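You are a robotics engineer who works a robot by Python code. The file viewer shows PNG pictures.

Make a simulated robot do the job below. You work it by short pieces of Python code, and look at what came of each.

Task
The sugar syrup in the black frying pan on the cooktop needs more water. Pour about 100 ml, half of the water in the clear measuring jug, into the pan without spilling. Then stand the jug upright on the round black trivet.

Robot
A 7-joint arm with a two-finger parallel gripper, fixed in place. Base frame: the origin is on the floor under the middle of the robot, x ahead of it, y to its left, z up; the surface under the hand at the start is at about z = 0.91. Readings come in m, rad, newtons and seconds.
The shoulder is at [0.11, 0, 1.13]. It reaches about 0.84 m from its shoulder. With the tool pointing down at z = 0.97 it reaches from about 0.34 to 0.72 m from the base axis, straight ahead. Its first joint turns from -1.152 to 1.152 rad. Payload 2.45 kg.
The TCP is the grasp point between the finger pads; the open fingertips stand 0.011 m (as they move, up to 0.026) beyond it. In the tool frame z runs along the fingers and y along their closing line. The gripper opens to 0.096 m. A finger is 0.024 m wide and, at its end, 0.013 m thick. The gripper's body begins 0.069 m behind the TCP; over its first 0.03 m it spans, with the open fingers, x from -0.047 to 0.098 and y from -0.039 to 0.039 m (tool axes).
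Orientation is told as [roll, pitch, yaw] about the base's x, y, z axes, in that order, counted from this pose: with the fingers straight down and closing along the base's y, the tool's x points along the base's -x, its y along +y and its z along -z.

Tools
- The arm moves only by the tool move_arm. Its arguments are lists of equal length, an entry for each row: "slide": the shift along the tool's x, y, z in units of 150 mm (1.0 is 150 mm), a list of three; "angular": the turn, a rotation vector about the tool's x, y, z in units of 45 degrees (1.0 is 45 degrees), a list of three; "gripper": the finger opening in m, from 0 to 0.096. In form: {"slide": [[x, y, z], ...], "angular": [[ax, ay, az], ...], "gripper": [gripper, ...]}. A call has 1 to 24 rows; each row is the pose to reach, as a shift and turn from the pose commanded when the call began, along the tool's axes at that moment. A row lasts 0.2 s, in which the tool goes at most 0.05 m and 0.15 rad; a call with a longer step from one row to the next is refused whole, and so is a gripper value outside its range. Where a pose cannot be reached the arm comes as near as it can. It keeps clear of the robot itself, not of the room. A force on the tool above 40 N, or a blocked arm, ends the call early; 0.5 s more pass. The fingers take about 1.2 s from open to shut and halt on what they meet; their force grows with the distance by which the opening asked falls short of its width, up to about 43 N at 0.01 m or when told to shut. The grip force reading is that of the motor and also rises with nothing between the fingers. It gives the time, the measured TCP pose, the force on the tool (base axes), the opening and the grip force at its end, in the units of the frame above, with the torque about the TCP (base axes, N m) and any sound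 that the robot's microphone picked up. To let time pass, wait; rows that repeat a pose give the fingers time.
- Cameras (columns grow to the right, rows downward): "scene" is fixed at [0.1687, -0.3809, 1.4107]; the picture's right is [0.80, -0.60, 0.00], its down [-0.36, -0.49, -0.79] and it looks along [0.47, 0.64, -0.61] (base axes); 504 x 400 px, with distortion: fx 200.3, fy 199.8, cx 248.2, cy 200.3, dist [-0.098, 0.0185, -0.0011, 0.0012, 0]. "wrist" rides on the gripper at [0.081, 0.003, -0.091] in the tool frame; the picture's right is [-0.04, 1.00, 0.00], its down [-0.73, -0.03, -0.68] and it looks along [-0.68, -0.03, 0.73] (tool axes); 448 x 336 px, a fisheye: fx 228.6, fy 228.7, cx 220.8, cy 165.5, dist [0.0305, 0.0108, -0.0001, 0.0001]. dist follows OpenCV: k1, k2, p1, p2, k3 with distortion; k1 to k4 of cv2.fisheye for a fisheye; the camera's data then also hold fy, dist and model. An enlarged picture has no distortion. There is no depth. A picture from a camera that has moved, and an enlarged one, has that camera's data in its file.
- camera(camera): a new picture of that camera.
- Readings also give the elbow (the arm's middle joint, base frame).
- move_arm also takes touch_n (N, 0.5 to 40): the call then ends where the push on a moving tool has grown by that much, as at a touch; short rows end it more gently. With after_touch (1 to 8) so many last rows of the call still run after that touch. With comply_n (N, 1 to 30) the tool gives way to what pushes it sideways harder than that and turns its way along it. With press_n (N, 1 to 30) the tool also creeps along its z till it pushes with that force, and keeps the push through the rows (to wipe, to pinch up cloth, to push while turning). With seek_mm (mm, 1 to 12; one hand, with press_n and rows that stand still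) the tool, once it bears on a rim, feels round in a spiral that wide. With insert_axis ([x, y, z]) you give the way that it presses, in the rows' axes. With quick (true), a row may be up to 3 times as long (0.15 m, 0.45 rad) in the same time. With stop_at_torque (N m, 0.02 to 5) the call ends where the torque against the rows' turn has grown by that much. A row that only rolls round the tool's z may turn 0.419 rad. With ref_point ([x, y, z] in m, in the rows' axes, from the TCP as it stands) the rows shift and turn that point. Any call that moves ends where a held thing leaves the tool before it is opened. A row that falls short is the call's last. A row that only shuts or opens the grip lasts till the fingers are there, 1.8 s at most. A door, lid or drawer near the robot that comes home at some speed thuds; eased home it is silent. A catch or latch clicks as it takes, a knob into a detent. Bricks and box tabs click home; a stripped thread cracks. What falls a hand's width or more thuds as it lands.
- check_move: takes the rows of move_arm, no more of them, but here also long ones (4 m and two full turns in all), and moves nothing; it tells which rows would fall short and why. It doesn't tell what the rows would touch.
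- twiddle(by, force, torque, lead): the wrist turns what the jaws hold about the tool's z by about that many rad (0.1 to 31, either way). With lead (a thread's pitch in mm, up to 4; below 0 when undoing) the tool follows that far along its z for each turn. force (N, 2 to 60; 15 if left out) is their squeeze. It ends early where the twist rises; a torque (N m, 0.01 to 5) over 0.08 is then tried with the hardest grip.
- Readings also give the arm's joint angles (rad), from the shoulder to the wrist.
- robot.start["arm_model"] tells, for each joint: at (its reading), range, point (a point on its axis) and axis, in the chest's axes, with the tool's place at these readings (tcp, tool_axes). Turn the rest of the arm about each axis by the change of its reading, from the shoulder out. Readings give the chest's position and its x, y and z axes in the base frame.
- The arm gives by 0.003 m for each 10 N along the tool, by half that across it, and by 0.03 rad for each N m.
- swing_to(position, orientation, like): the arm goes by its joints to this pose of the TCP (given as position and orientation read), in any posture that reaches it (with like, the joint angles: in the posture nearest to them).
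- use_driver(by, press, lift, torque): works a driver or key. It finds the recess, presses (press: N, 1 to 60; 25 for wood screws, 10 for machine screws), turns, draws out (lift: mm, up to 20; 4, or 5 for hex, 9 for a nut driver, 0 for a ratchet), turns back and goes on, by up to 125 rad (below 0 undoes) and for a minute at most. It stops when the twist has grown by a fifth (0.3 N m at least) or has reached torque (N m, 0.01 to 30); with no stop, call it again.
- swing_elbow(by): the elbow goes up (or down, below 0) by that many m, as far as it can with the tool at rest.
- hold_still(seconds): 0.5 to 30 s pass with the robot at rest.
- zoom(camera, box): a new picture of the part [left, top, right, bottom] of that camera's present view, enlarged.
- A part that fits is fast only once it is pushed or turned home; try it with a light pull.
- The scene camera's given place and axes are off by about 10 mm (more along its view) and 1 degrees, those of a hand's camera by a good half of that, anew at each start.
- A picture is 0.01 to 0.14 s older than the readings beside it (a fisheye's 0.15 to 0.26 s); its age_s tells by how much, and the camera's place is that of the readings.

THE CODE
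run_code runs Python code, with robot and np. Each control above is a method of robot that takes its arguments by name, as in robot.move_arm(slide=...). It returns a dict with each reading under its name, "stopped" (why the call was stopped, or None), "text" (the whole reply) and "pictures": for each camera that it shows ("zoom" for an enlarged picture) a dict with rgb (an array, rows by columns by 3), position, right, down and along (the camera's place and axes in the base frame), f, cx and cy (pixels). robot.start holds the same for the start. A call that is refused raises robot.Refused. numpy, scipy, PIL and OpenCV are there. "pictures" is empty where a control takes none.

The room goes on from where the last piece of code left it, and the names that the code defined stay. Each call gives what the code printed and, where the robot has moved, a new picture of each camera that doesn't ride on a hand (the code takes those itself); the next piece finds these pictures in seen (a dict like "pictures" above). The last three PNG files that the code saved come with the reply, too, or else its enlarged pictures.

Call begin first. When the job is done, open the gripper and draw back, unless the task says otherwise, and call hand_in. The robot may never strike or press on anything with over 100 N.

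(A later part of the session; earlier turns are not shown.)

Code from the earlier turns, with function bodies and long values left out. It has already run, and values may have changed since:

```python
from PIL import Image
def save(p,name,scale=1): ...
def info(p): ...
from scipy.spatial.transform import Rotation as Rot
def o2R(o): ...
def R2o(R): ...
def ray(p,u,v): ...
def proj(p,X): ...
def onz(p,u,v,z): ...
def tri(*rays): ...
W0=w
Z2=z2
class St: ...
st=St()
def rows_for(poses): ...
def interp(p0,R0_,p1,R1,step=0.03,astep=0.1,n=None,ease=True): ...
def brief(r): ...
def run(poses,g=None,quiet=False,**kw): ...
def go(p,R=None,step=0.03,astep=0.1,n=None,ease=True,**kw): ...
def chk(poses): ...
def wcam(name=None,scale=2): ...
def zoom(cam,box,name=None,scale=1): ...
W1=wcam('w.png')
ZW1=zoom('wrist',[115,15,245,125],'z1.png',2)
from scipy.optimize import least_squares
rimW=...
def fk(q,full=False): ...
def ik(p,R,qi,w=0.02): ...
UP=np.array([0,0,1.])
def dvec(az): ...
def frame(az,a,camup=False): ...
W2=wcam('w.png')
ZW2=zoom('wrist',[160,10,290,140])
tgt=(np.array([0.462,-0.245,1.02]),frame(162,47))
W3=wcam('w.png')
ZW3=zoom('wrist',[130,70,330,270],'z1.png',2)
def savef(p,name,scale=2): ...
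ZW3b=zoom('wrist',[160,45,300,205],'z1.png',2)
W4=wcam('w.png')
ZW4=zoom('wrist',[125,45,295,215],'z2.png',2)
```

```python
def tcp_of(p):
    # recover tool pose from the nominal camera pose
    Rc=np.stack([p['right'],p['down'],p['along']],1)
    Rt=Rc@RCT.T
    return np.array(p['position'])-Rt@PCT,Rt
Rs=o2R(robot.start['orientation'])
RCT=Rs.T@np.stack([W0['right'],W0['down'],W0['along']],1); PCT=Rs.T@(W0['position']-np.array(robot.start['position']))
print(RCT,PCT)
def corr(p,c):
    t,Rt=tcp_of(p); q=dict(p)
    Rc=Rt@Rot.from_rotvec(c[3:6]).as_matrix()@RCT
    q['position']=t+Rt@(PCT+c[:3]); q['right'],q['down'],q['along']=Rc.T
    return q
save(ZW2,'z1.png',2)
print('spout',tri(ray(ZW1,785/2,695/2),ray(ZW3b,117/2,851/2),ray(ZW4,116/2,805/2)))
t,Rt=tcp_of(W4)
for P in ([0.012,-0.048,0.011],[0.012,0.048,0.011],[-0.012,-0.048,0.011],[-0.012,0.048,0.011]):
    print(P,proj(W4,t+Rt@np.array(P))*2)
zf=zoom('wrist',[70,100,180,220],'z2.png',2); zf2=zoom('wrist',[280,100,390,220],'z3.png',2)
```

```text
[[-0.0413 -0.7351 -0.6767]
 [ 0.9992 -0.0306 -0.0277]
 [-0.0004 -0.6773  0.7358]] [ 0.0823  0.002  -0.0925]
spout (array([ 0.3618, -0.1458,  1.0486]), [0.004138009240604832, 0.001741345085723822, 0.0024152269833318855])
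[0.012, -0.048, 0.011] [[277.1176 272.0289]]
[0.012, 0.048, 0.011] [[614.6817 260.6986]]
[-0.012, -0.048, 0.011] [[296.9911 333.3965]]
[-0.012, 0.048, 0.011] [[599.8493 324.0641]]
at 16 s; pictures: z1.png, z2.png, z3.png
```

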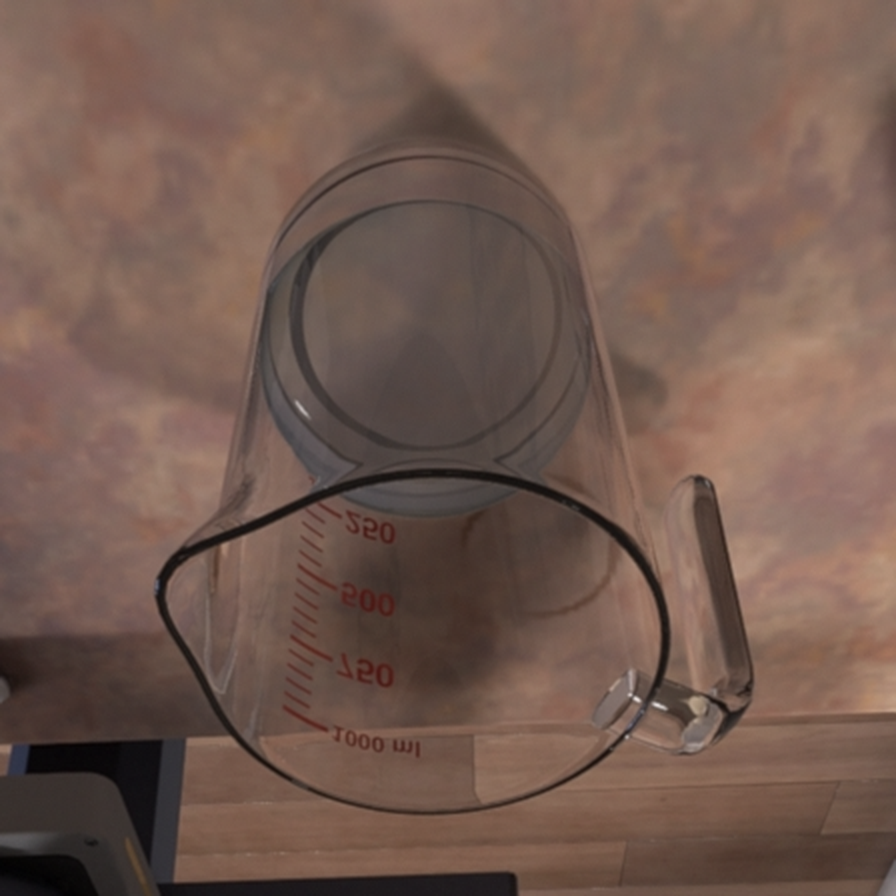

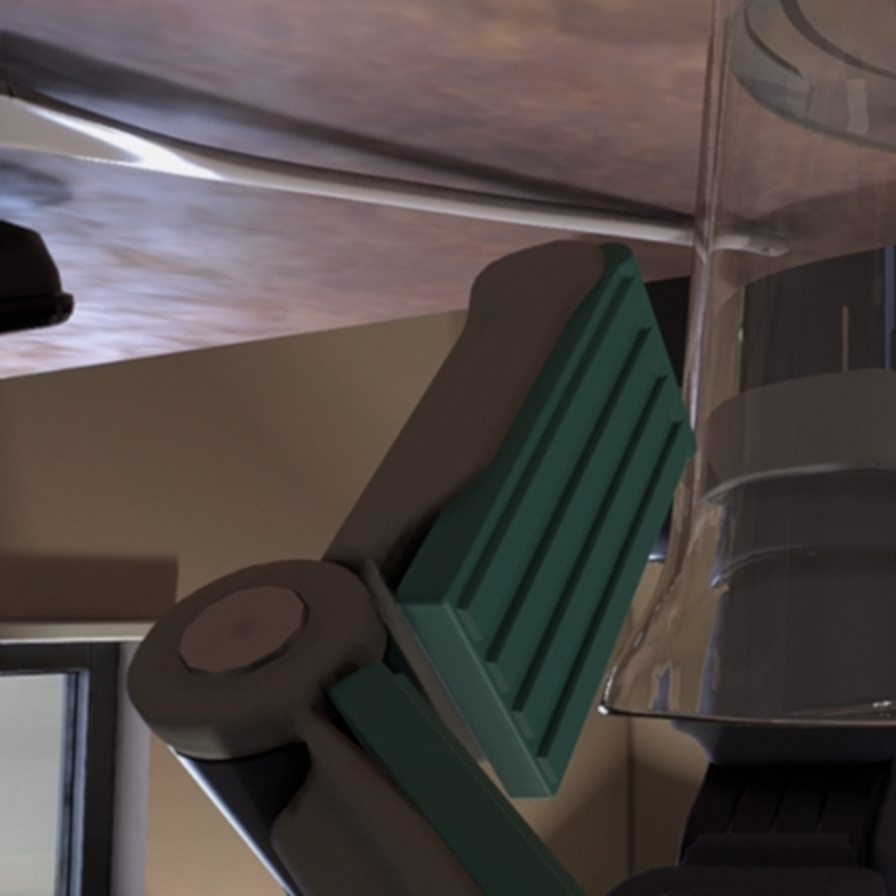

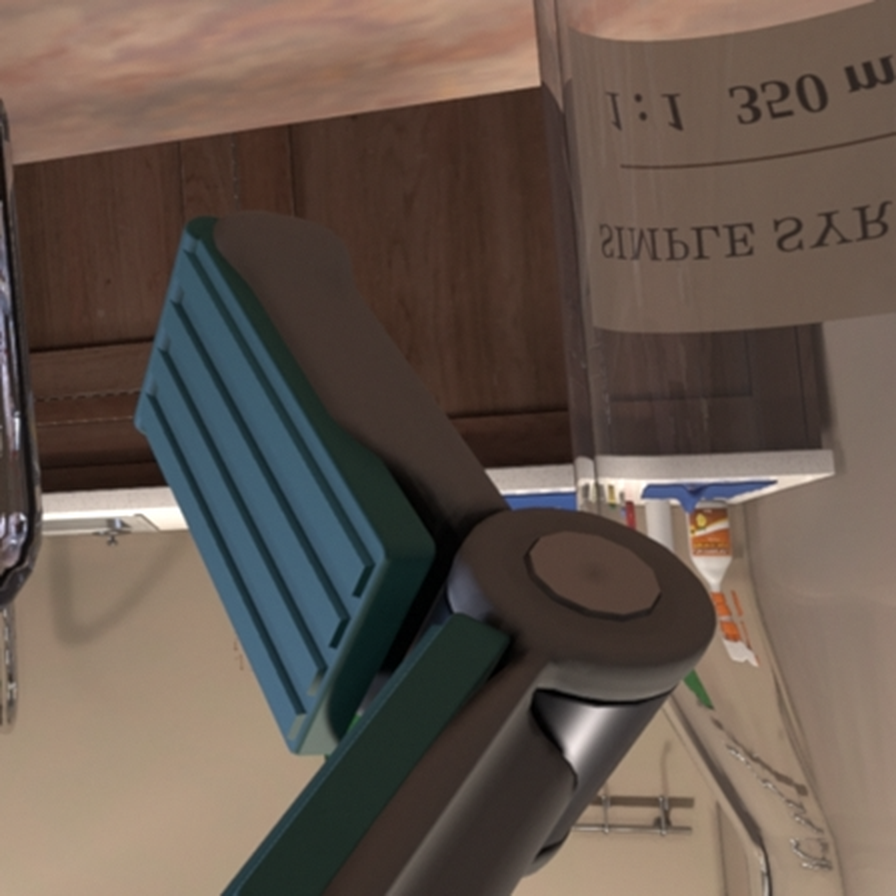

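```python
A=lambda l:np.array(l,float)/2
obs={'rim':[(ZW1,rimW),(ZW2,A([(420,473),(500,479),(580,509),(640,560),(665,630),(650,700),(590,765),(520,798),(430,812),(350,803),(290,780),(330,490)])),
            (ZW3b,A([(714,832),(450,825),(450,861)])),(ZW4,A([(657,792),(400,812),(430,790)]))],
 'wat':[(ZW1,A([(416,510),(430,440),(480,376),(560,347),(640,368),(700,425),(733,530),(715,610),(660,675),(585,695),(510,675),(445,610)])),
        (ZW2,A([(263,340),(275,280),(320,228),(420,201),(510,222),(570,285),(587,350),(570,420),(430,515),(290,430)])),
        (ZW3b,A([(217,345),(250,285),(330,254),(440,244),(550,255),(620,282),(640,310),(600,360),(520,392),(420,406),(320,402),(250,380)])),
        (ZW4,A([(211,330),(240,285),(320,259),(400,254),(500,266),(570,293),(601,330),(560,375),(480,397),(400,404),(310,394),(240,368)]))],
 'bot':[(ZW3b,A([(440,116),(330,131),(550,130),(250,165)])),(ZW4,A([(410,139),(300,155),(520,160)]))]}
spo=[(ZW1,(783/2,697/2)),(ZW2,(161/2,590/2)),(ZW3b,(119/2,851/2)),(ZW4,(118/2,805/2))]
htip=[(ZW2,(700/2,476/2)),(ZW3b,(808/2,345/2)),(ZW4,(770/2,339/2))]
th=np.linspace(0,2*np.pi,721)
def circ(c,zz,r): return np.stack([c[0]+r*np.cos(th),c[1]+r*np.sin(th),np.full_like(th,zz)],1)
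def dcurve(C,pts):
    out=[]
    for p in pts:
        i=np.argmin(((C[:-1]-p)**2).sum(1)); t=C[i+1]-C[i-1 if i>0 else -2]; t/=np.linalg.norm(t)+1e-12
        d=p-C[i]; out.append(t[0]*d[1]-t[1]*d[0])
    return out
fing=[(zf,A([(632,250),(697,448),(440,605),(555,795)]),-1),(zf2,A([(187,225),(135,422),(385,555),(293,752)]),1)]
def res(x):
    c=x[:6]; cen=x[6:8]; r=[]
    for k,(zz,rr) in zip(('rim','wat','bot'),(x[8:10],x[10:12],(x[12],x[11]-0.0023))):
        for p,pts in obs[k]: r+=dcurve(proj(corr(p,c),circ(cen,zz,rr)),pts)
    for p,uv in spo: r+=list(proj(corr(p,c),x[13:16])[0]-uv)
    for p,uv in htip: r+=list((proj(corr(p,c),x[16:19])[0]-uv)*0.5)
    for p,pts,s in fing:
        t,Rt=tcp_of(p); zt,zb,hw=x[19:22]
        P=np.array([[hw,s*0.0481,zt],[-hw,s*0.0481,zt],[hw,s*0.0481,zb],[-hw,s*0.0481,zb]])
        r+=list(((proj(corr(p,c),t+P@Rt.T)-pts)*0.3).ravel())
    r+=list(c[:3]/0.004)+list(c[3:]/0.01)+[(x[19]-0.011)/0.001,(x[21]-0.012)/0.001]
    return np.array(r)
x0=np.r_[np.zeros(6),0.331,-0.204,1.05,0.058,0.945,0.048,0.915,0.362,-0.146,1.05,0.3,-0.28,0.95,0.011,-0.03,0.012]
s=least_squares(res,x0,x_scale=0.001); X=s.x
print('cam',X[:6]);print('center',X[6:8],'rim',X[8:10],'wat',X[10:12],'bot',X[12]);print('spout',X[13:16],'htip',X[16:19],'pads',X[19:]);print(np.std(s.fun),np.abs(s.fun).max())
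CC=X[:6]
for P in (X[13:16],X[16:19]):
    v=P[:2]-X[6:8]; print(np.linalg.norm(v),np.degrees(np.arctan2(v[1],v[0])))
```

```text
cam [-0.0013  0.0002 -0.0073  0.0079  0.0011  0.0142]
center [ 0.3335 -0.2081] rim [1.0546 0.0582] wat [0.9402 0.0484] bot 0.91407084405097
spout [ 0.3665 -0.1465  1.0549] htip [ 0.2949 -0.2918  0.942 ] pads [ 0.0098 -0.0335  0.0116]
1.5481013378343706 5.169261967505024
0.06989119380574611 61.81281986608219
0.09223181729536203 -114.76769785746671
at 16 s; pictures: none, as the robot has not moved
```

```python
print(s.fun.round(1))
AZ=64.0; cen=np.array([X[6],X[7],0]); d=dvec(AZ); nrm=np.cross(UP,d)
def onplane(p,u,v,off=0,c=None):
    o,r=ray(corr(p,CC),u,v); t=(off-(o-cen)@nrm)/(r@nrm); P=o+t*r
    return np.array([(P-cen)@d,P[2]])
print('handle outer (near face)');
for uv in [(658,763),(740,763),(790,742),(815,700),(819,660),(808,520),(797,380),(770,339)]: print(uv,onplane(ZW4,uv[0]/2,uv[1]/2,0))
print('inner')
for uv in [(658,724),(730,722),(762,695),(765,650),(752,500),(744,380)]: print(uv,onplane(ZW4,uv[0]/2,uv[1]/2,0))
print('body silhouettes')
for uv in [(208,205),(197,380),(180,570),(165,700),(145,752),(118,803),(603,205),(617,380),(636,570),(650,700),(660,790)]: print(uv,onplane(ZW4,uv[0]/2,uv[1]/2,0))
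c1=corr(ZW1,CC)
for uv in [(146,303),(117,385),(290,347),(247,468)]:
    P=onz(c1,uv[0]/2,uv[1]/2,1.04); print(uv,P,(P-cen)@d,(P-cen)@nrm)
for nm,a,b,c in [('250',(326,430),(346,426),None),('500',(322,543),(344,528),None),('750',(324,647),(343,622),None),('1000',(323,744),(342,711),None)]:
    P,e=tri(ray(corr(ZW3b,CC),a[0]/2,a[1]/2),ray(corr(ZW4,CC),b[0]/2,b[1]/2)); print(nm,P,e,np.linalg.norm((P-cen)[:2]))
```

```text
[ 0.  -0.7 -1.1 -1.3 -2.1 -1.2 -1.   0.4 -0.1 -0.9  0.4  0.4  1.1  0.6
 -0.3 -0.3 -0.3  0.6  0.3  0.7  0.8  0.7  0.8  1.   1.1  0.3 -0.7 -0.9
 -0.2 -2.2  0.4  1.2  1.3  1.5  1.   0.7 -0.6 -1.4 -1.1 -0.8  0.8  0.5
  0.7  0.4 -0.7  3.8  5.2  1.7  1.3 -0.9 -1.9 -2.7  1.8 -5.  -0.8 -0.2
  0.1 -1.6 -2.2 -1.4 -1.  -2.  -0.6  0.3  1.6  1.3 -3.8 -0.9 -0.  -0.2
 -0.1  0.8  3.7  0.8 -0.7 -0.1 -0.5 -1.3 -1.2 -0.9 -0.1  1.3  0.9 -1.8
  2.6  1.2 -3.4 -0.3 -5.   1.7  2.  -0.3  1.8 -1.5  0.1  2.  -0.2 -1.1
  0.2  0.5  0.5  0.9  0.   3.8  0.5  3.   2.2  0.3 -0.8  0.8 -1.  -1.9
  0.3 -1.5  1.5 -0.3  0.1 -1.8  0.8  0.1  1.4 -1.2 -0.4]
handle outer (near face)
(658, 763) [-0.0606  1.0479]
(740, 763) [-0.0809  1.0485]
(790, 742) [-0.0936  1.0437]
(815, 700) [-0.1004  1.0335]
(819, 660) [-0.102   1.0236]
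(808, 520) [-0.1012  0.9882]
(797, 380) [-0.1004  0.9518]
(770, 339) [-0.094   0.9409]
inner
(658, 724) [-0.061   1.0384]
(730, 722) [-0.0789  1.0384]
(762, 695) [-0.0872  1.0319]
(765, 650) [-0.0886  1.0208]
(752, 500) [-0.0872  0.9827]
(744, 380) [-0.0867  0.9516]
body silhouettes
(208, 205) [0.0487 0.9031]
(197, 380) [0.0516 0.949 ]
(180, 570) [0.0558 0.9971]
(165, 700) [0.0594 1.0291]
(145, 752) [0.0642 1.0416]
(118, 803) [0.0706 1.0537]
(603, 205) [-0.0524  0.9045]
(617, 380) [-0.0543  0.951 ]
(636, 570) [-0.0571  0.9999]
(650, 700) [-0.0593  1.0324]
(660, 790) [-0.0609  1.0545]
(146, 303) [ 0.2798 -0.2841  1.04  ] -0.0919247555141979 0.014988887624663431
(117, 385) [ 0.2951 -0.2948  1.04  ] -0.09475820647403248 -0.003444413360750194
(290, 347) [ 0.2898 -0.2539  1.04  ] -0.060389039850384255 0.019225898832652764
(247, 468) [ 0.3133 -0.2689  1.04  ] -0.0635145335149837 -0.008467016289348955
250 [ 0.2946 -0.1657  0.945 ] [0.0002096476700654455, 0.00020964767006531948] 0.057574289599632504
500 [ 0.2904 -0.1617  0.9752] [0.0001850105709699222, 0.00018501057096984946] 0.06330307751051052
750 [ 0.293  -0.1626  1.0045] [0.00015915846125077822, 0.00015915846125073637] 0.0609267205904965
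1000 [ 0.2915 -0.1608  1.0309] [1.2034058930654619e-05, 1.2034058930527139e-05] 0.06323198143648281
at 16 s; pictures: none, as the robot has not moved
```

```python
panW=A([(368,232),(385,172),(440,126),(505,111),(570,126),(615,170),(631,225),(600,292),(555,326),(495,338),(430,322),(385,282)])
panS=np.array([(157,185),(170,155),(210,133),(275,119),(340,125),(385,147),(398,175),(385,200),(340,222),(275,234),(210,230),(172,210)],float)
liqW=A([(390,215),(420,150),(495,123),(570,148),(602,210),(570,278),(497,307),(420,280)])
liqS=np.array([(183,200),(210,170),(280,153),(340,161),(378,192)],float)
for nm,a,b,zs in (('rim',panW,panS,[1.0,1.01,1.02,1.03,1.04]),('liq',liqW,liqS,[0.97,0.98,0.99,1.0])):
  for zz in zs:
    out=[]
    for p,pts in((corr(W0,CC),a),(Z2,b)):
        P=np.array([onz(p,u,v,zz) for u,v in pts])
        ss=least_squares(lambda c:np.hypot(P[:,0]-c[0],P[:,1]-c[1])-c[2],[0.5,0.25,0.1])
        out.append((ss.x,float(np.abs(ss.fun).max().round(4))))
    print(nm,zz,out)
print('bottle cap',tri(ray(corr(W4,CC),782/2,515/2),ray(corr(W3,CC),818/2,490/2),ray(corr(W1,CC),72/2,193/2),ray(corr(W2,CC),722/2,263/2)))
# jug volume vs tilt
def rin(h,ang):
    r=0.0462+(0.0568-0.0462)*h/0.140
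    sp=np.clip((h-0.105)/0.035,0,None)**1.6*0.0125*np.exp(-(ang/0.33)**2)
    return r+sp
gx=np.arange(-0.06,0.072,0.001); gy=np.arange(-0.06,0.06,0.001); gh=np.arange(0.0005,0.14,0.001)
GX,GY,GH=np.meshgrid(gx,gy,gh,indexing='ij'); ins=np.hypot(GX,GY)<rin(GH,np.arctan2(GY,GX))
PX,PH=GX[ins],GH[ins]
for h in (0.0145,0.026,0.028,0.031,0.061,0.0905,0.117): print('h',h,(PH<h).sum()/1000)
hh=np.linspace(0,0.14,141); wall=rin(hh,0)
for tl in range(62,90,2):
    t=np.radians(tl); lev=(hh*np.cos(t)-wall*np.sin(t)); k=np.argmax(lev)
    lip=lev[-1]; H=PH*np.cos(t)-PX*np.sin(t)
    print(tl,'lip-limited',(H<lip).sum()/1000,'throat',(H<lev.max()).sum()/1000,hh[k].round(3))
```

```text
rim 1.0 [(array([0.514 , 0.2499, 0.1549]), 0.0022), (array([0.5221, 0.2832, 0.1563]), 0.0037)]
rim 1.01 [(array([0.5078, 0.2488, 0.1515]), 0.0022), (array([0.5135, 0.2671, 0.1525]), 0.0036)]
rim 1.02 [(array([0.5017, 0.2477, 0.1481]), 0.0021), (array([0.5049, 0.2509, 0.1487]), 0.0035)]
rim 1.03 [(array([0.4955, 0.2465, 0.1447]), 0.0021), (array([0.4963, 0.2347, 0.1449]), 0.0034)]
rim 1.04 [(array([0.4894, 0.2454, 0.1413]), 0.002), (array([0.4877, 0.2185, 0.1411]), 0.0033)]
liq 0.97 [(array([0.5091, 0.247 , 0.1294]), 0.0025), (array([0.5079, 0.2605, 0.1299]), 0.0027)]
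liq 0.98 [(array([0.5034, 0.246 , 0.1268]), 0.0024), (array([0.5002, 0.246 , 0.127 ]), 0.0026)]
liq 0.99 [(array([0.4977, 0.245 , 0.1241]), 0.0024), (array([0.4925, 0.2314, 0.124 ]), 0.0025)]
liq 1.0 [(array([0.4921, 0.244 , 0.1215]), 0.0023), (array([0.4848, 0.2169, 0.1211]), 0.0025)]
bottle cap (array([ 0.3301, -0.4069,  1.1151]), [0.0036388999033157778, 0.0015068334551561027, 0.0036438707408850968, 0.004075908387942346])
h 0.0145 96.058
h 0.026 181.882
h 0.028 196.524
h 0.031 218.671
h 0.061 451.333
h 0.0905 696.85
h 0.117 944.862
62 lip-limited 190.797 throat 196.678 0.129
64 lip-limited 156.027 throat 166.645 0.125
66 lip-limited 124.28 throat 139.614 0.122
68 lip-limited 95.435 throat 115.523 0.119
70 lip-limited 69.708 throat 94.078 0.116
72 lip-limited 47.304 throat 75.398 0.114
74 lip-limited 28.425 throat 58.723 0.112
76 lip-limited 13.959 throat 44.031 0.11
78 lip-limited 4.285 throat 31.519 0.108
80 lip-limited 0.171 throat 20.946 0.107
82 lip-limited 0.0 throat 12.457 0.106
84 lip-limited 0.0 throat 6.291 0.105
86 lip-limited 0.0 throat 5.041 0.0
88 lip-limited 0.0 throat 16.01 0.0
at 16 s; pictures: none, as the robot has not moved
```

```python
PAN=np.array([0.501,0.247,1.022])
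# jug frame: origin base centre, x to spout, z up
LIP=np.array([0.070,0,0.144]); GR=np.array([-0.094,0,0.105])
def Rjug(az,tilt): return Rot.from_euler('z',az,degrees=True).as_matrix()@Rot.from_euler('y',tilt,degrees=True).as_matrix()
def tool_from_lip(lip,az,tilt,a):
    Rj=Rjug(az,tilt); return np.array(lip)+Rj@(GR-LIP),Rj@frame(0,a)
for a in (60,70):
  for az in (70,95,120,140):
    q=np.array([-0.1,0.4,0,1.5,0,1.3,-1.8]); print('a',a,'az',az)
    for tl in (0,30,55,72):
        t=np.radians(tl); lz=1.035+0.144*np.cos(t)-0.022*np.sin(t)
        p,R=tool_from_lip([PAN[0],PAN[1],lz],az,tl,a)
        q,e1,e2=ik(p,R,q); P=fk(q,True)[2]; print('  ',tl,p,q.round(2),round(e1+e2,3),P[3].round(2),P[5].round(2))
  for az in (-20,0,30,60):
    p=np.array([0.735,-0.26,0.925])+Rjug(az,0)@GR
    q,e1,e2=ik(p,frame(az,a),[0.4,0.8,0,1.2,0,0.8,-1]); print('  set',az,p,q.round(2),round(e1+e2,3))
```

```text
a 60 az 70
   0 [0.4449 0.0929 1.14  ] [-0.04 -0.   -0.07  2.1   0.62  0.97 -1.59] 0.0 [ 0.14 -0.    1.45] [ 0.41 -0.01  1.33]
   30 [0.4458 0.0952 1.1969] [-0.25  0.08  0.03  1.71 -0.    1.36 -0.94] 0.0 [0.16 0.01 1.45] [0.45 0.1  1.41]
   55 [0.4579 0.1286 1.2115] [-0.49  0.35  0.04  1.36 -0.29  1.76 -0.7 ] 0.0 [0.23 0.07 1.42] [0.49 0.21 1.41]
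   72 [0.471  0.1645 1.2025] [-0.91  0.67 -0.53  1.09 -0.22  1.98 -0.86] 0.001 [0.25 0.16 1.37] [0.52 0.3  1.36]
a 60 az 95
   0 [0.5153 0.0836 1.14  ] [ 0.09  0.34  0.04  1.66  0.53  1.27 -1.9 ] 0.0 [ 0.24 -0.01  1.43] [ 0.52 -0.02  1.33]
   30 [0.5151 0.0861 1.1969] [-0.2   0.28  0.01  1.45 -0.    1.42 -1.45] 0.0 [0.22 0.02 1.43] [0.51 0.09 1.41]
   55 [0.512  0.1215 1.2115] [-0.5   0.39 -0.01  1.3  -0.39  1.62 -1.15] 0.0 [0.24 0.07 1.42] [0.5  0.21 1.41]
   72 [0.5086 0.1596 1.2025] [-0.7   0.56 -0.05  1.2  -0.59  1.79 -1.02] 0.0 [0.26 0.12 1.39] [0.5  0.3  1.36]
a 60 az 120
   0 [0.583 0.105 1.14 ] [ 0.08  0.71  0.2   1.06  0.34  1.61 -2.03] 0.0 [ 0.34 -0.01  1.36] [0.64 0.01 1.33]
   30 [0.5818 0.1071 1.1969] [-0.17  0.53  0.1   1.08 -0.05  1.54 -1.84] 0.0 [0.29 0.03 1.4 ] [0.58 0.11 1.41]
   55 [0.564  0.1379 1.2115] [-0.46  0.44  0.04  1.23 -0.46  1.47 -1.55] 0.0 [0.26 0.07 1.41] [0.52 0.22 1.41]
   72 [0.5449 0.171  1.2025] [-0.68  0.47  0.01  1.33 -0.73  1.51 -1.3 ] 0.0 [0.24 0.11 1.4 ] [0.47 0.3  1.36]
a 60 az 140
   0 [0.6266 0.1416 1.14  ] [-0.03  1.09  0.48  0.37  0.02  1.98 -2.11] 0.052 [0.41 0.02 1.26] [0.69 0.07 1.33]
   30 [0.6247 0.1432 1.1969] [-0.15  0.78  0.36  0.66 -0.25  1.73 -2.08] 0.0 [0.35 0.05 1.34] [0.62 0.14 1.41]
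   55 [0.5975 0.166  1.2115] [-0.31  0.5   0.3   1.16 -0.57  1.39 -1.8 ] 0.0 [0.28 0.06 1.4 ] [0.53 0.22 1.41]
   72 [0.5682 0.1906 1.2025] [-0.5   0.42  0.26  1.43 -0.87  1.31 -1.47] 0.0 [0.24 0.08 1.41] [0.46 0.28 1.36]
  set -20 [ 0.6467 -0.2279  1.03  ] [ 0.28  0.66 -0.19  1.55  0.35  0.44 -0.33] 0.0
  set 0 [ 0.641 -0.26   1.03 ] [ 0.62  0.71  0.11  1.44  0.37  0.57 -0.82] 0.0
  set 30 [ 0.6536 -0.307   1.03  ] [ 0.79  1.    0.27  0.89  0.29  1.07 -1.31] 0.0
  set 60 [ 0.688  -0.3414  1.03  ] [ 0.72  1.35  0.26  0.18  0.27  1.52 -1.68] 0.19
a 70 az 70
   0 [0.4449 0.0929 1.14  ] [-0.09  0.01 -0.01  2.02  0.38  0.99 -1.34] 0.0 [0.14 0.   1.45] [0.42 0.02 1.34]
   30 [0.4458 0.0952 1.1969] [-0.32  0.15  0.04  1.63 -0.14  1.48 -0.84] 0.0 [0.18 0.02 1.44] [0.46 0.13 1.41]
   55 [0.4579 0.1286 1.2115] [-0.55  0.44  0.02  1.29 -0.39  1.89 -0.69] 0.0 [0.25 0.09 1.41] [0.5  0.25 1.39]
   72 [0.471  0.1645 1.2025] [-1.09  0.8  -0.86  1.1  -0.16  1.98 -1.03] 0.053 [0.24 0.21 1.34] [0.52 0.32 1.34]
a 70 az 95
   0 [0.5153 0.0836 1.14  ] [-0.01  0.31  0.02  1.64  0.36  1.23 -1.76] 0.0 [0.24 0.   1.43] [0.52 0.01 1.34]
   30 [0.5151 0.0861 1.1969] [-0.31  0.3  -0.01  1.43 -0.17  1.45 -1.34] 0.0 [0.23 0.04 1.43] [0.51 0.12 1.41]
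   55 [0.512  0.1215 1.2115] [-0.59  0.44 -0.05  1.29 -0.52  1.69 -1.1 ] 0.0 [0.25 0.09 1.41] [0.5  0.25 1.39]
   72 [0.5086 0.1596 1.2025] [-0.76  0.62 -0.09  1.18 -0.7   1.86 -1.01] 0.0 [0.26 0.14 1.38] [0.49 0.33 1.34]
a 70 az 120
   0 [0.583 0.105 1.14 ] [ 0.    0.64  0.15  1.12  0.23  1.52 -2.  ] 0.0 [0.32 0.   1.37] [0.62 0.04 1.34]
   30 [0.5818 0.1071 1.1969] [-0.27  0.49  0.05  1.15 -0.19  1.47 -1.77] 0.0 [0.28 0.05 1.4 ] [0.56 0.14 1.41]
   55 [0.564  0.1379 1.2115] [-0.57  0.45 -0.01  1.28 -0.61  1.46 -1.45] 0.0 [0.25 0.09 1.41] [0.5  0.25 1.39]
   72 [0.5449 0.171  1.2025] [-0.77  0.51 -0.05  1.37 -0.86  1.53 -1.21] 0.0 [0.24 0.13 1.4 ] [0.46 0.32 1.34]
a 70 az 140
   0 [0.6266 0.1416 1.14  ] [-0.12  1.03  0.18  0.4   0.13  1.92 -2.17] 0.001 [0.4  0.04 1.27] [0.68 0.09 1.34]
   30 [0.6247 0.1432 1.1969] [-0.3   0.65  0.07  0.87 -0.19  1.53 -2.09] 0.0 [0.32 0.07 1.37] [0.6  0.17 1.41]
   55 [0.5975 0.166  1.2115] [-0.56  0.45 -0.    1.28 -0.61  1.26 -1.74] 0.0 [0.25 0.09 1.41] [0.5  0.25 1.39]
   72 [0.5682 0.1906 1.2025] [-0.78  0.42 -0.05  1.51 -0.95  1.24 -1.37] 0.0 [0.22 0.11 1.41] [0.44 0.3  1.34]
  set -20 [ 0.6467 -0.2279  1.03  ] [ 0.28  0.74 -0.21  1.35  0.24  0.73 -0.22] 0.0
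  set 0 [ 0.641 -0.26   1.03 ] [ 0.51  0.78 -0.02  1.25  0.25  0.82 -0.66] 0.0
  set 30 [ 0.6536 -0.307   1.03  ] [ 0.68  1.05  0.16  0.73  0.19  1.22 -1.18] 0.0
  set 60 [ 0.688  -0.3414  1.03  ] [ 0.66  1.33  0.17  0.18  0.19  1.51 -1.65] 0.182
at 16 s; pictures: none, as the robot has not moved
```

```python
r=go([0.47,-0.24,1.10],frame(165,60),step=0.03)
r=go([0.47,-0.15,1.20],frame(180,90),step=0.04,astep=0.14)
r=go([0.45,-0.13,1.20],frame(300,90),step=0.04,astep=0.145)
r=go([0.42,-0.13,1.20],frame(61.5,90),step=0.04,astep=0.145)
```

```text
t 17.8 pos [0.4664, -0.2411, 1.1032] ori [0.002, -0.523, 2.88] F [-0.8, -0.2, -0.2] T [0.02, 0.01, 0.0] w 0.0962 gf 0.1 q [0.023, 1.018, -1.175, 1.098, 0.546, 1.904, 2.363] elb [0.388, -0.0349, 1.2902] STOP: None
POS ERR 0.004940647730814164 time: 17.8
position: [0.4664, -0.2411, 1.1032]
orientation: [0.002, -0.523, 2.88]
wrist_force: [-0.8, -0.2, -0.2]
torque: [0.02, 0.01, 0.0]
gripper_width: 0.0962
grasp_force: 0.1
joint angles: [0.023, 1.018, -1.175, 1.098, 0.546, 1.904, 2.363]
elbow: [0.388, -0.0349, 1.2902]
joints allow a turn about the tool's z of: [0.698, -6.109]
chest position: [0.1099, 0.0003, 1.1294]
chest axes: [[1.0, 0.0, 0.0], [0.0, 1.0, 0.0], [0.0, 0.0, 1.0]]
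t 19.7 pos [0.4692, -0.1538, 1.2012] ori [0.004, -0.002, 3.138] F [-0.3, -0.1, -0.2] T [-0.04, 0.03, 0.01] w 0.0962 gf 0.0 q [-0.567, 0.529, -1.429, 1.539, 0.52, 1.525, 2.279] elb [0.2645, 0.0669, 1.4056] STOP: None
POS ERR 0.004064480286580333 time: 19.7
position: [0.4692, -0.1538, 1.2012]
orientation: [0.004, -0.002, 3.138]
wrist_force: [-0.3, -0.1, -0.2]
torque: [-0.04, 0.03, 0.01]
gripper_width: 0.0962
grasp_force: 0.0
joint angles: [-0.567, 0.529, -1.429, 1.539, 0.52, 1.525, 2.279]
elbow: [0.2645, 0.0669, 1.4056]
joints allow a turn about the tool's z of: [1.047, -5.585]
chest position: [0.1099, 0.0003, 1.1294]
chest axes: [[1.0, 0.0, 0.0], [0.0, 1.0, 0.0], [0.0, 0.0, 1.0]]
t 24.4 pos [0.4486, -0.1306, 1.2008] ori [-0.005, -0.001, -1.047] F [1.0, 0.0, 0.8] T [0.0, 0.01, 0.0] w 0.0962 gf 0.1 q [-0.468, 0.187, -0.967, 1.646, 0.154, 1.391, 0.527] elb [0.19, 0.0132, 1.4441] STOP: None
t 29.1 pos [0.4195, -0.131, 1.2018] ori [-0.003, -0.001, 1.072] F [-0.2, 0.1, 0.2] T [0.01, -0.02, 0.0] w 0.0962 gf 0.0 q [-0.3, 0.04, -0.723, 1.749, 0.026, 1.36, -1.501] elb [0.1482, -0.0076, 1.4514] STOP: None
at 29 s; pictures: scene
```

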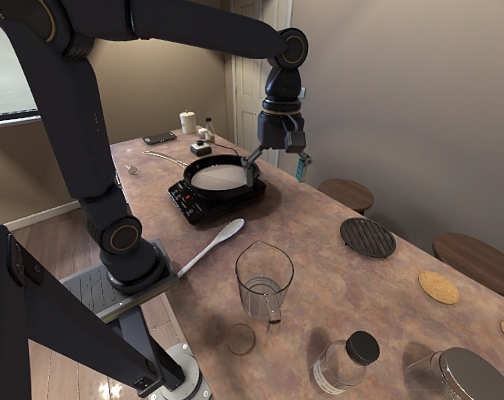

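```python
W5=wcam()
r=robot.hold_still(seconds=5); print(r['text'])
HG=np.array([0.2885,-0.2895,1.015])
tgt=(np.array([0.30,-0.268,1.13]),frame(61.5,80))
print(chk(interp(st.p,st.R,*tgt))['text'])
r=go(*tgt,step=0.03,g=0.06)
robot.hold_still(seconds=0.5)
W6=wcam('w.png')
```

```text
time: 34.1
position: [0.4196, -0.131, 1.2019]
orientation: [-0.003, 0.001, 1.072]
wrist_force: [-0.2, -0.1, -0.8]
mean force: [-0.19, 0.03, -0.08]
torque: [-0.03, 0.02, 0.0]
gripper_width: 0.0962
grasp_force: 0.1
joint angles: [-0.3, 0.04, -0.723, 1.749, 0.026, 1.36, -1.499]
elbow: [0.1482, -0.0076, 1.4514]
chest position: [0.1099, 0.0003, 1.1294]
chest axes: [[1.0, 0.0, 0.0], [0.0, 1.0, 0.0], [0.0, 0.0, 1.0]]
every row is in reach
t 36.5 pos [0.2995, -0.2685, 1.1309] ori [-0.002, -0.173, 1.078] F [0.2, 0.8, 0.5] T [0.0, 0.02, -0.01] w 0.0604 gf 0.1 q [0.133, 0.215, -1.049, 1.897, 0.339, 1.265, -2.382] elb [0.1901, -0.0372, 1.4411] STOP: None
at 37 s; pictures: scene, w.png
```

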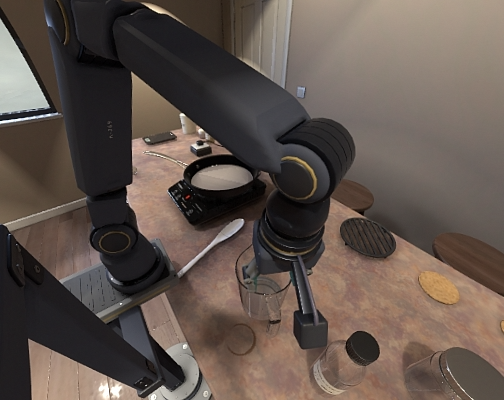

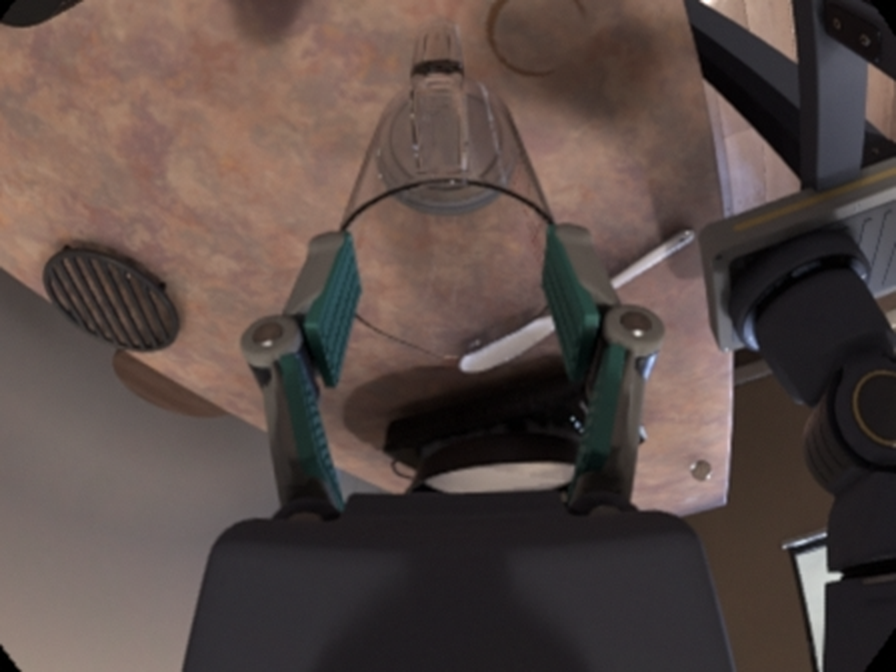

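```python
from PIL import ImageDraw
def overlay(p,curves,name,scale=2,c=None):
    im=Image.fromarray(p['rgb']); im=im.resize((int(im.width*scale),int(im.height*scale)),Image.LANCZOS); dr=ImageDraw.Draw(im)
    q=corr(p,c) if c is not None else p
    for col,C in curves:
        U=(proj(q,C)+0.5)*scale
        for u,v in U: dr.ellipse([u-1,v-1,u+1,v+1],fill=col)
    im.save(name)
def jugcurves(base,Rj):
    t=np.linspace(0,2*np.pi,73); ang=(t+np.pi)%(2*np.pi)-np.pi
    rr=0.058+0.012*np.exp(-(ang/0.3)**2)
    rim=np.stack([rr*np.cos(t),rr*np.sin(t),np.full_like(t,0.144)],1)
    bot=np.stack([0.048*np.cos(t),0.048*np.sin(t),np.zeros_like(t)],1)
    h=[(-x,s*0.0105,0.133) for x in np.linspace(0.058,0.085,8) for s in (-1,1)]+[(-0.094,s*0.0105,z) for z in np.linspace(0.035,0.125,16) for s in (-1,1)]
    return [(col,base+np.array(C)@Rj.T) for col,C in (('yellow',rim),('cyan',bot),('lime',h))]
ZW6=zoom('wrist',[150,5,300,200])
JB=np.array([0.3325,-0.2065,0.91])
overlay(ZW6,jugcurves(JB,Rjug(61.5,0)),'z1.png',2,CC)
save(ZW6,'z2.png',2)
```

```text
at 37 s; pictures: z1.png, z2.png
```

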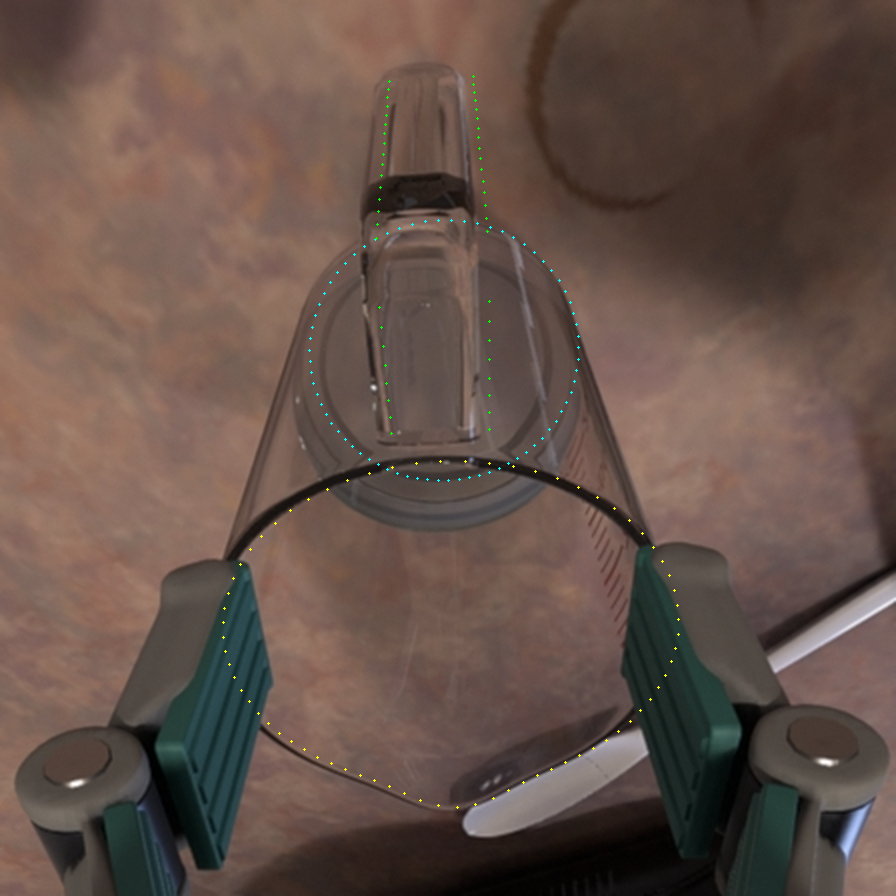

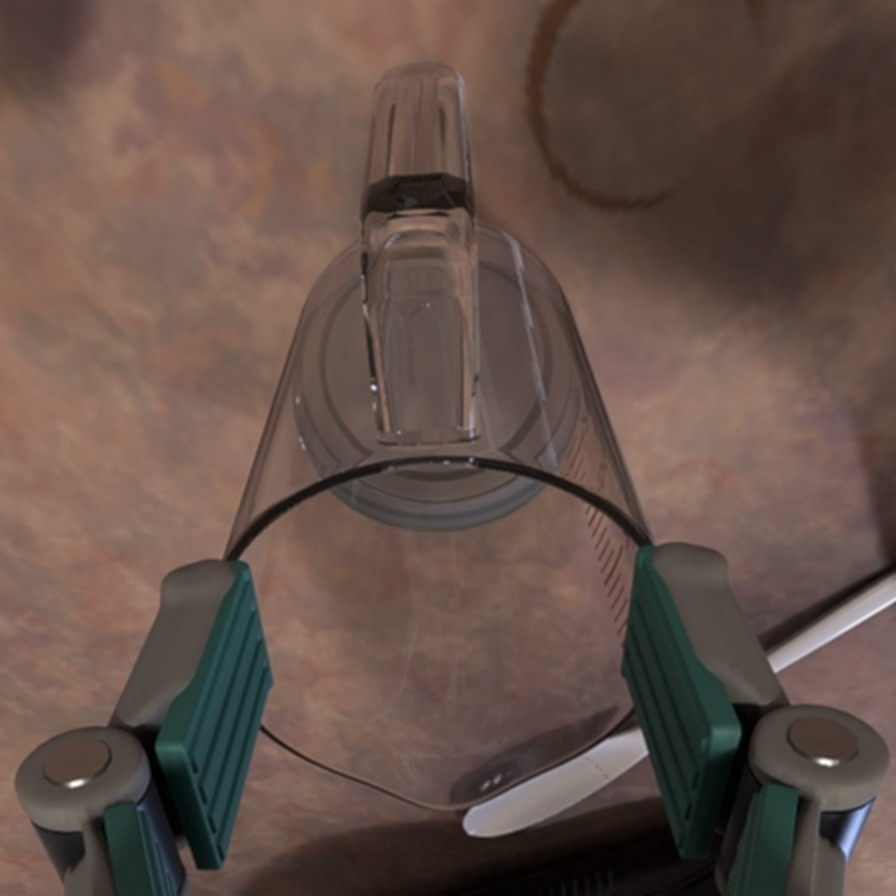

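```python
JB=np.array([0.3347,-0.2077,0.91]); AZ=61.5
RG=frame(AZ,70); GR=np.array([-0.095,0,0.106]); PG=JB+Rjug(AZ,0)@GR; print(PG)
pre=PG-0.07*RG[:,2]
print(chk(interp(st.p,st.R,pre,RG)+[(PG,RG)])['text'])
r=go(pre,RG,step=0.015,g=0.056)
robot.hold_still(seconds=0.5)
W7=wcam('w.png')
```

```text
[ 0.2894 -0.2912  1.016 ]
every row is in reach
t 38.6 pos [0.2775, -0.3135, 1.0825] ori [0.001, -0.345, 1.077] F [-0.4, 0.2, -0.7] T [0.01, -0.01, 0.03] w 0.056 gf 0.2 q [0.536, 0.494, -0.922, 1.794, 0.593, 1.391, -2.745] elb [0.243, -0.1031, 1.4086] STOP: None
at 39 s; pictures: scene, w.png
```

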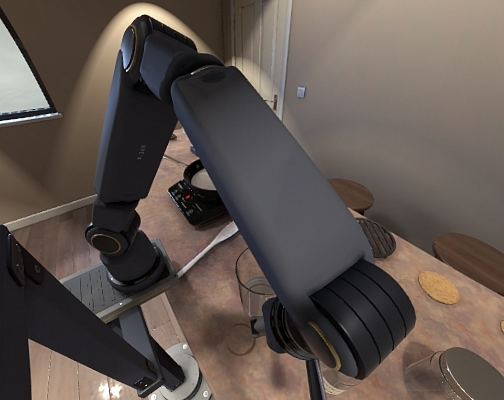

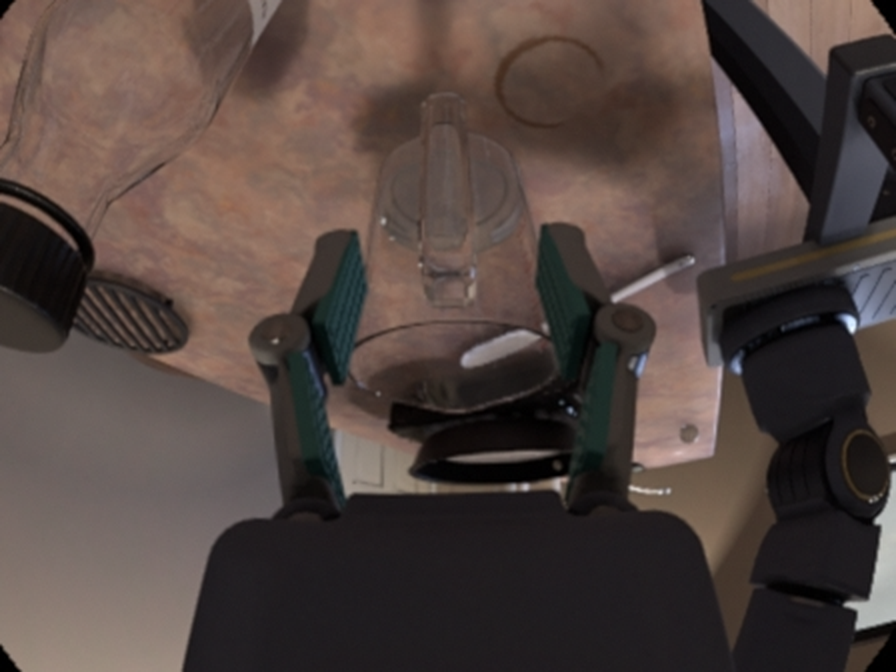

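```python
r=go(PG,RG,step=0.012,touch_n=4)
r=robot.hold_still(seconds=4); print(r['text'])
W8=wcam('w.png')
```

```text
t 42.6 pos [0.2877, -0.2917, 1.0169] ori [-0.001, -0.352, 1.075] F [0.3, -0.3, 0.4] T [-0.03, -0.02, 0.01] w 0.056 gf 0.1 q [0.525, 0.571, -0.86, 1.948, 0.7, 1.211, -2.826] elb [0.2613, -0.117, 1.3911] STOP: None
time: 46.6
position: [0.2876, -0.2917, 1.0172]
orientation: [-0.001, -0.352, 1.075]
wrist_force: [-0.1, -0.4, 0.1]
mean force: [0.01, 0.05, -0.03]
torque: [-0.02, 0.01, -0.02]
gripper_width: 0.056
grasp_force: 0.0
joint angles: [0.524, 0.569, -0.862, 1.948, 0.7, 1.211, -2.826]
elbow: [0.2613, -0.117, 1.3911]
chest position: [0.1099, 0.0003, 1.1294]
chest axes: [[1.0, 0.0, 0.0], [0.0, 1.0, 0.0], [0.0, 0.0, 1.0]]
at 47 s; pictures: scene, w.png
```

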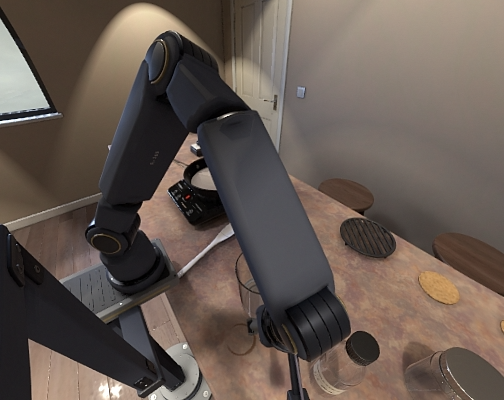

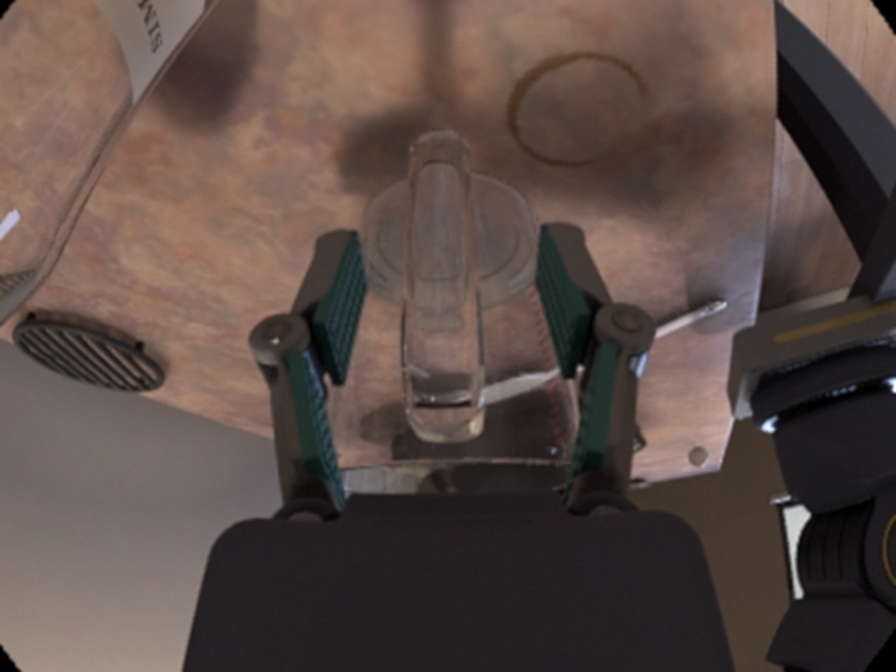

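```python
r=go(PG-0.0028*RG[:,1]+0.001*dvec(AZ),RG,n=3)
r=go(st.p,RG,n=1,g=0.032)
W9=wcam('z1.png')
for g in (0.026,0.020,0.012,0.0):
    r=go(st.p,RG,n=1,g=g)
r=robot.hold_still(seconds=1); print(r['text'])
W10=wcam('w.png')
```

```text
t 47.5 pos [0.2899, -0.2928, 1.0162] ori [-0.001, -0.352, 1.075] F [0.1, 0.1, 0.8] T [0.02, 0.02, -0.05] w 0.056 gf 0.0 q [0.522, 0.574, -0.857, 1.941, 0.703, 1.211, -2.819] elb [0.2653, -0.1157, 1.3896] STOP: None
t 48.4 pos [0.2899, -0.2928, 1.0162] ori [-0.001, -0.352, 1.075] F [-0.6, 0.7, -0.4] T [0.01, 0.02, 0.0] w 0.0321 gf 0.0 q [0.522, 0.574, -0.857, 1.941, 0.703, 1.213, -2.819] elb [0.2653, -0.1157, 1.3896] STOP: None
t 49.2 pos [0.2899, -0.2927, 1.0162] ori [-0.001, -0.352, 1.075] F [0.3, -0.9, 0.3] T [0.03, -0.01, 0.02] w 0.0254 gf 0.7 q [0.522, 0.574, -0.857, 1.941, 0.703, 1.213, -2.819] elb [0.2653, -0.1157, 1.3896] STOP: None
t 49.8 pos [0.2899, -0.2928, 1.0162] ori [-0.001, -0.352, 1.075] F [0.0, -0.2, 0.1] T [0.01, 0.02, -0.03] w 0.022 gf 8.9 q [0.522, 0.574, -0.857, 1.941, 0.703, 1.213, -2.819] elb [0.2653, -0.1157, 1.3896] STOP: None
t 50.8 pos [0.2899, -0.2928, 1.0162] ori [-0.001, -0.352, 1.075] F [-0.5, -0.4, 0.0] T [-0.02, 0.02, 0.0] w 0.022 gf 39.9 q [0.522, 0.574, -0.857, 1.941, 0.703, 1.213, -2.819] elb [0.2653, -0.1157, 1.3896] STOP: None
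t 51.2 pos [0.2899, -0.2928, 1.0162] ori [-0.001, -0.352, 1.075] F [-0.3, -0.2, 0.3] T [-0.02, 0.01, 0.02] w 0.022 gf 41.4 q [0.522, 0.574, -0.857, 1.941, 0.703, 1.213, -2.819] elb [0.2653, -0.1157, 1.3896] STOP: None
time: 52.2
position: [0.2899, -0.2928, 1.0162]
orientation: [-0.001, -0.352, 1.075]
wrist_force: [-0.6, 0.1, -0.7]
mean force: [0.09, 0.09, 0.11]
torque: [0.05, 0.01, 0.01]
gripper_width: 0.022
grasp_force: 40.6
joint angles: [0.522, 0.574, -0.857, 1.941, 0.703, 1.213, -2.819]
elbow: [0.2653, -0.1157, 1.3896]
chest position: [0.1099, 0.0003, 1.1294]
chest axes: [[1.0, 0.0, 0.0], [0.0, 1.0, 0.0], [0.0, 0.0, 1.0]]
at 52 s; pictures: scene, z1.png, w.png
```

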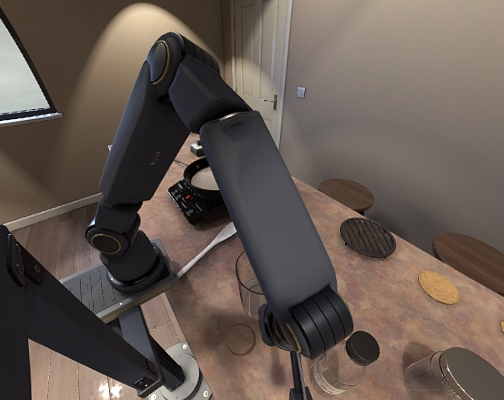

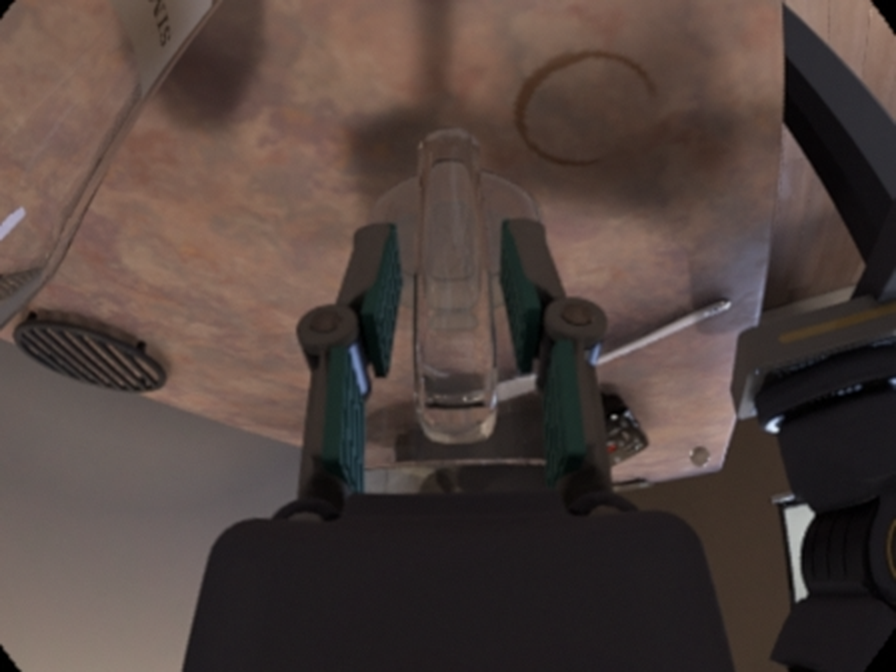

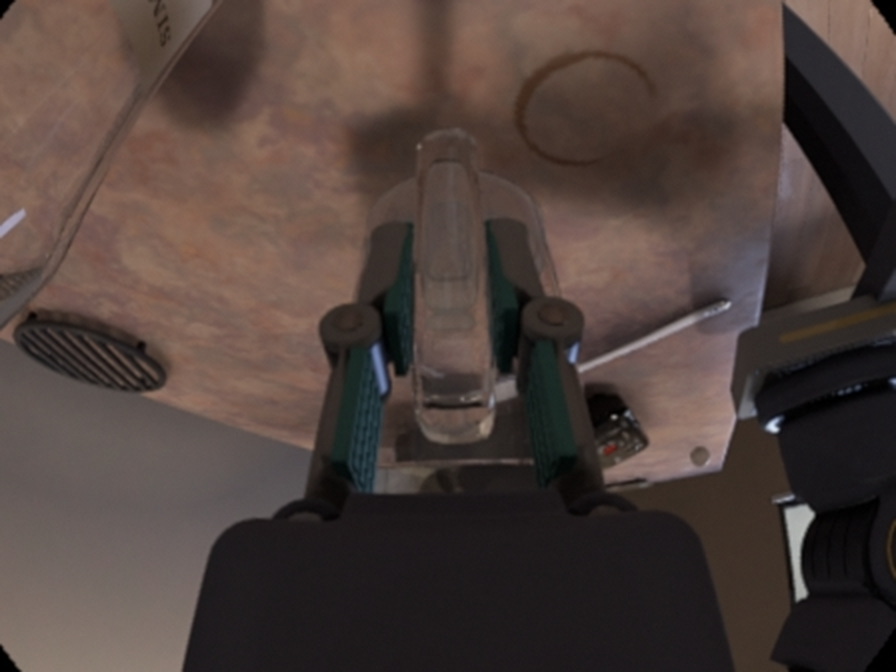

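```python
ZG0=zoom('wrist',[145,55,305,235],'z1.png',2)
PGR=st.p.copy()
r=go(PGR+np.array([0,0,0.025]),RG,n=8)
r=robot.hold_still(seconds=3); print(r['text'])
ZG1=zoom('wrist',[145,55,305,235],'z2.png',2)
```

```text
t 54.0 pos [0.292, -0.2928, 1.0415] ori [0.0, -0.347, 1.076] F [0.5, -0.3, -3.0] T [-0.18, 0.08, 0.0] w 0.022 gf 41.0 q [0.475, 0.529, -0.911, 1.916, 0.663, 1.269, -2.777] elb [0.2564, -0.1017, 1.3987] STOP: None
time: 57.0
position: [0.2919, -0.2929, 1.0415]
orientation: [0.0, -0.347, 1.076]
wrist_force: [-0.7, 0.0, -1.5]
mean force: [-0.27, 0.28, -2.07]
torque: [-0.06, 0.08, 0.04]
gripper_width: 0.022
grasp_force: 41.3
joint angles: [0.476, 0.531, -0.911, 1.915, 0.665, 1.271, -2.777]
elbow: [0.2606, -0.0982, 1.3989]
chest position: [0.1099, 0.0003, 1.1294]
chest axes: [[1.0, 0.0, 0.0], [0.0, 1.0, 0.0], [0.0, 0.0, 1.0]]
at 57 s; pictures: scene, z1.png, z2.png
```

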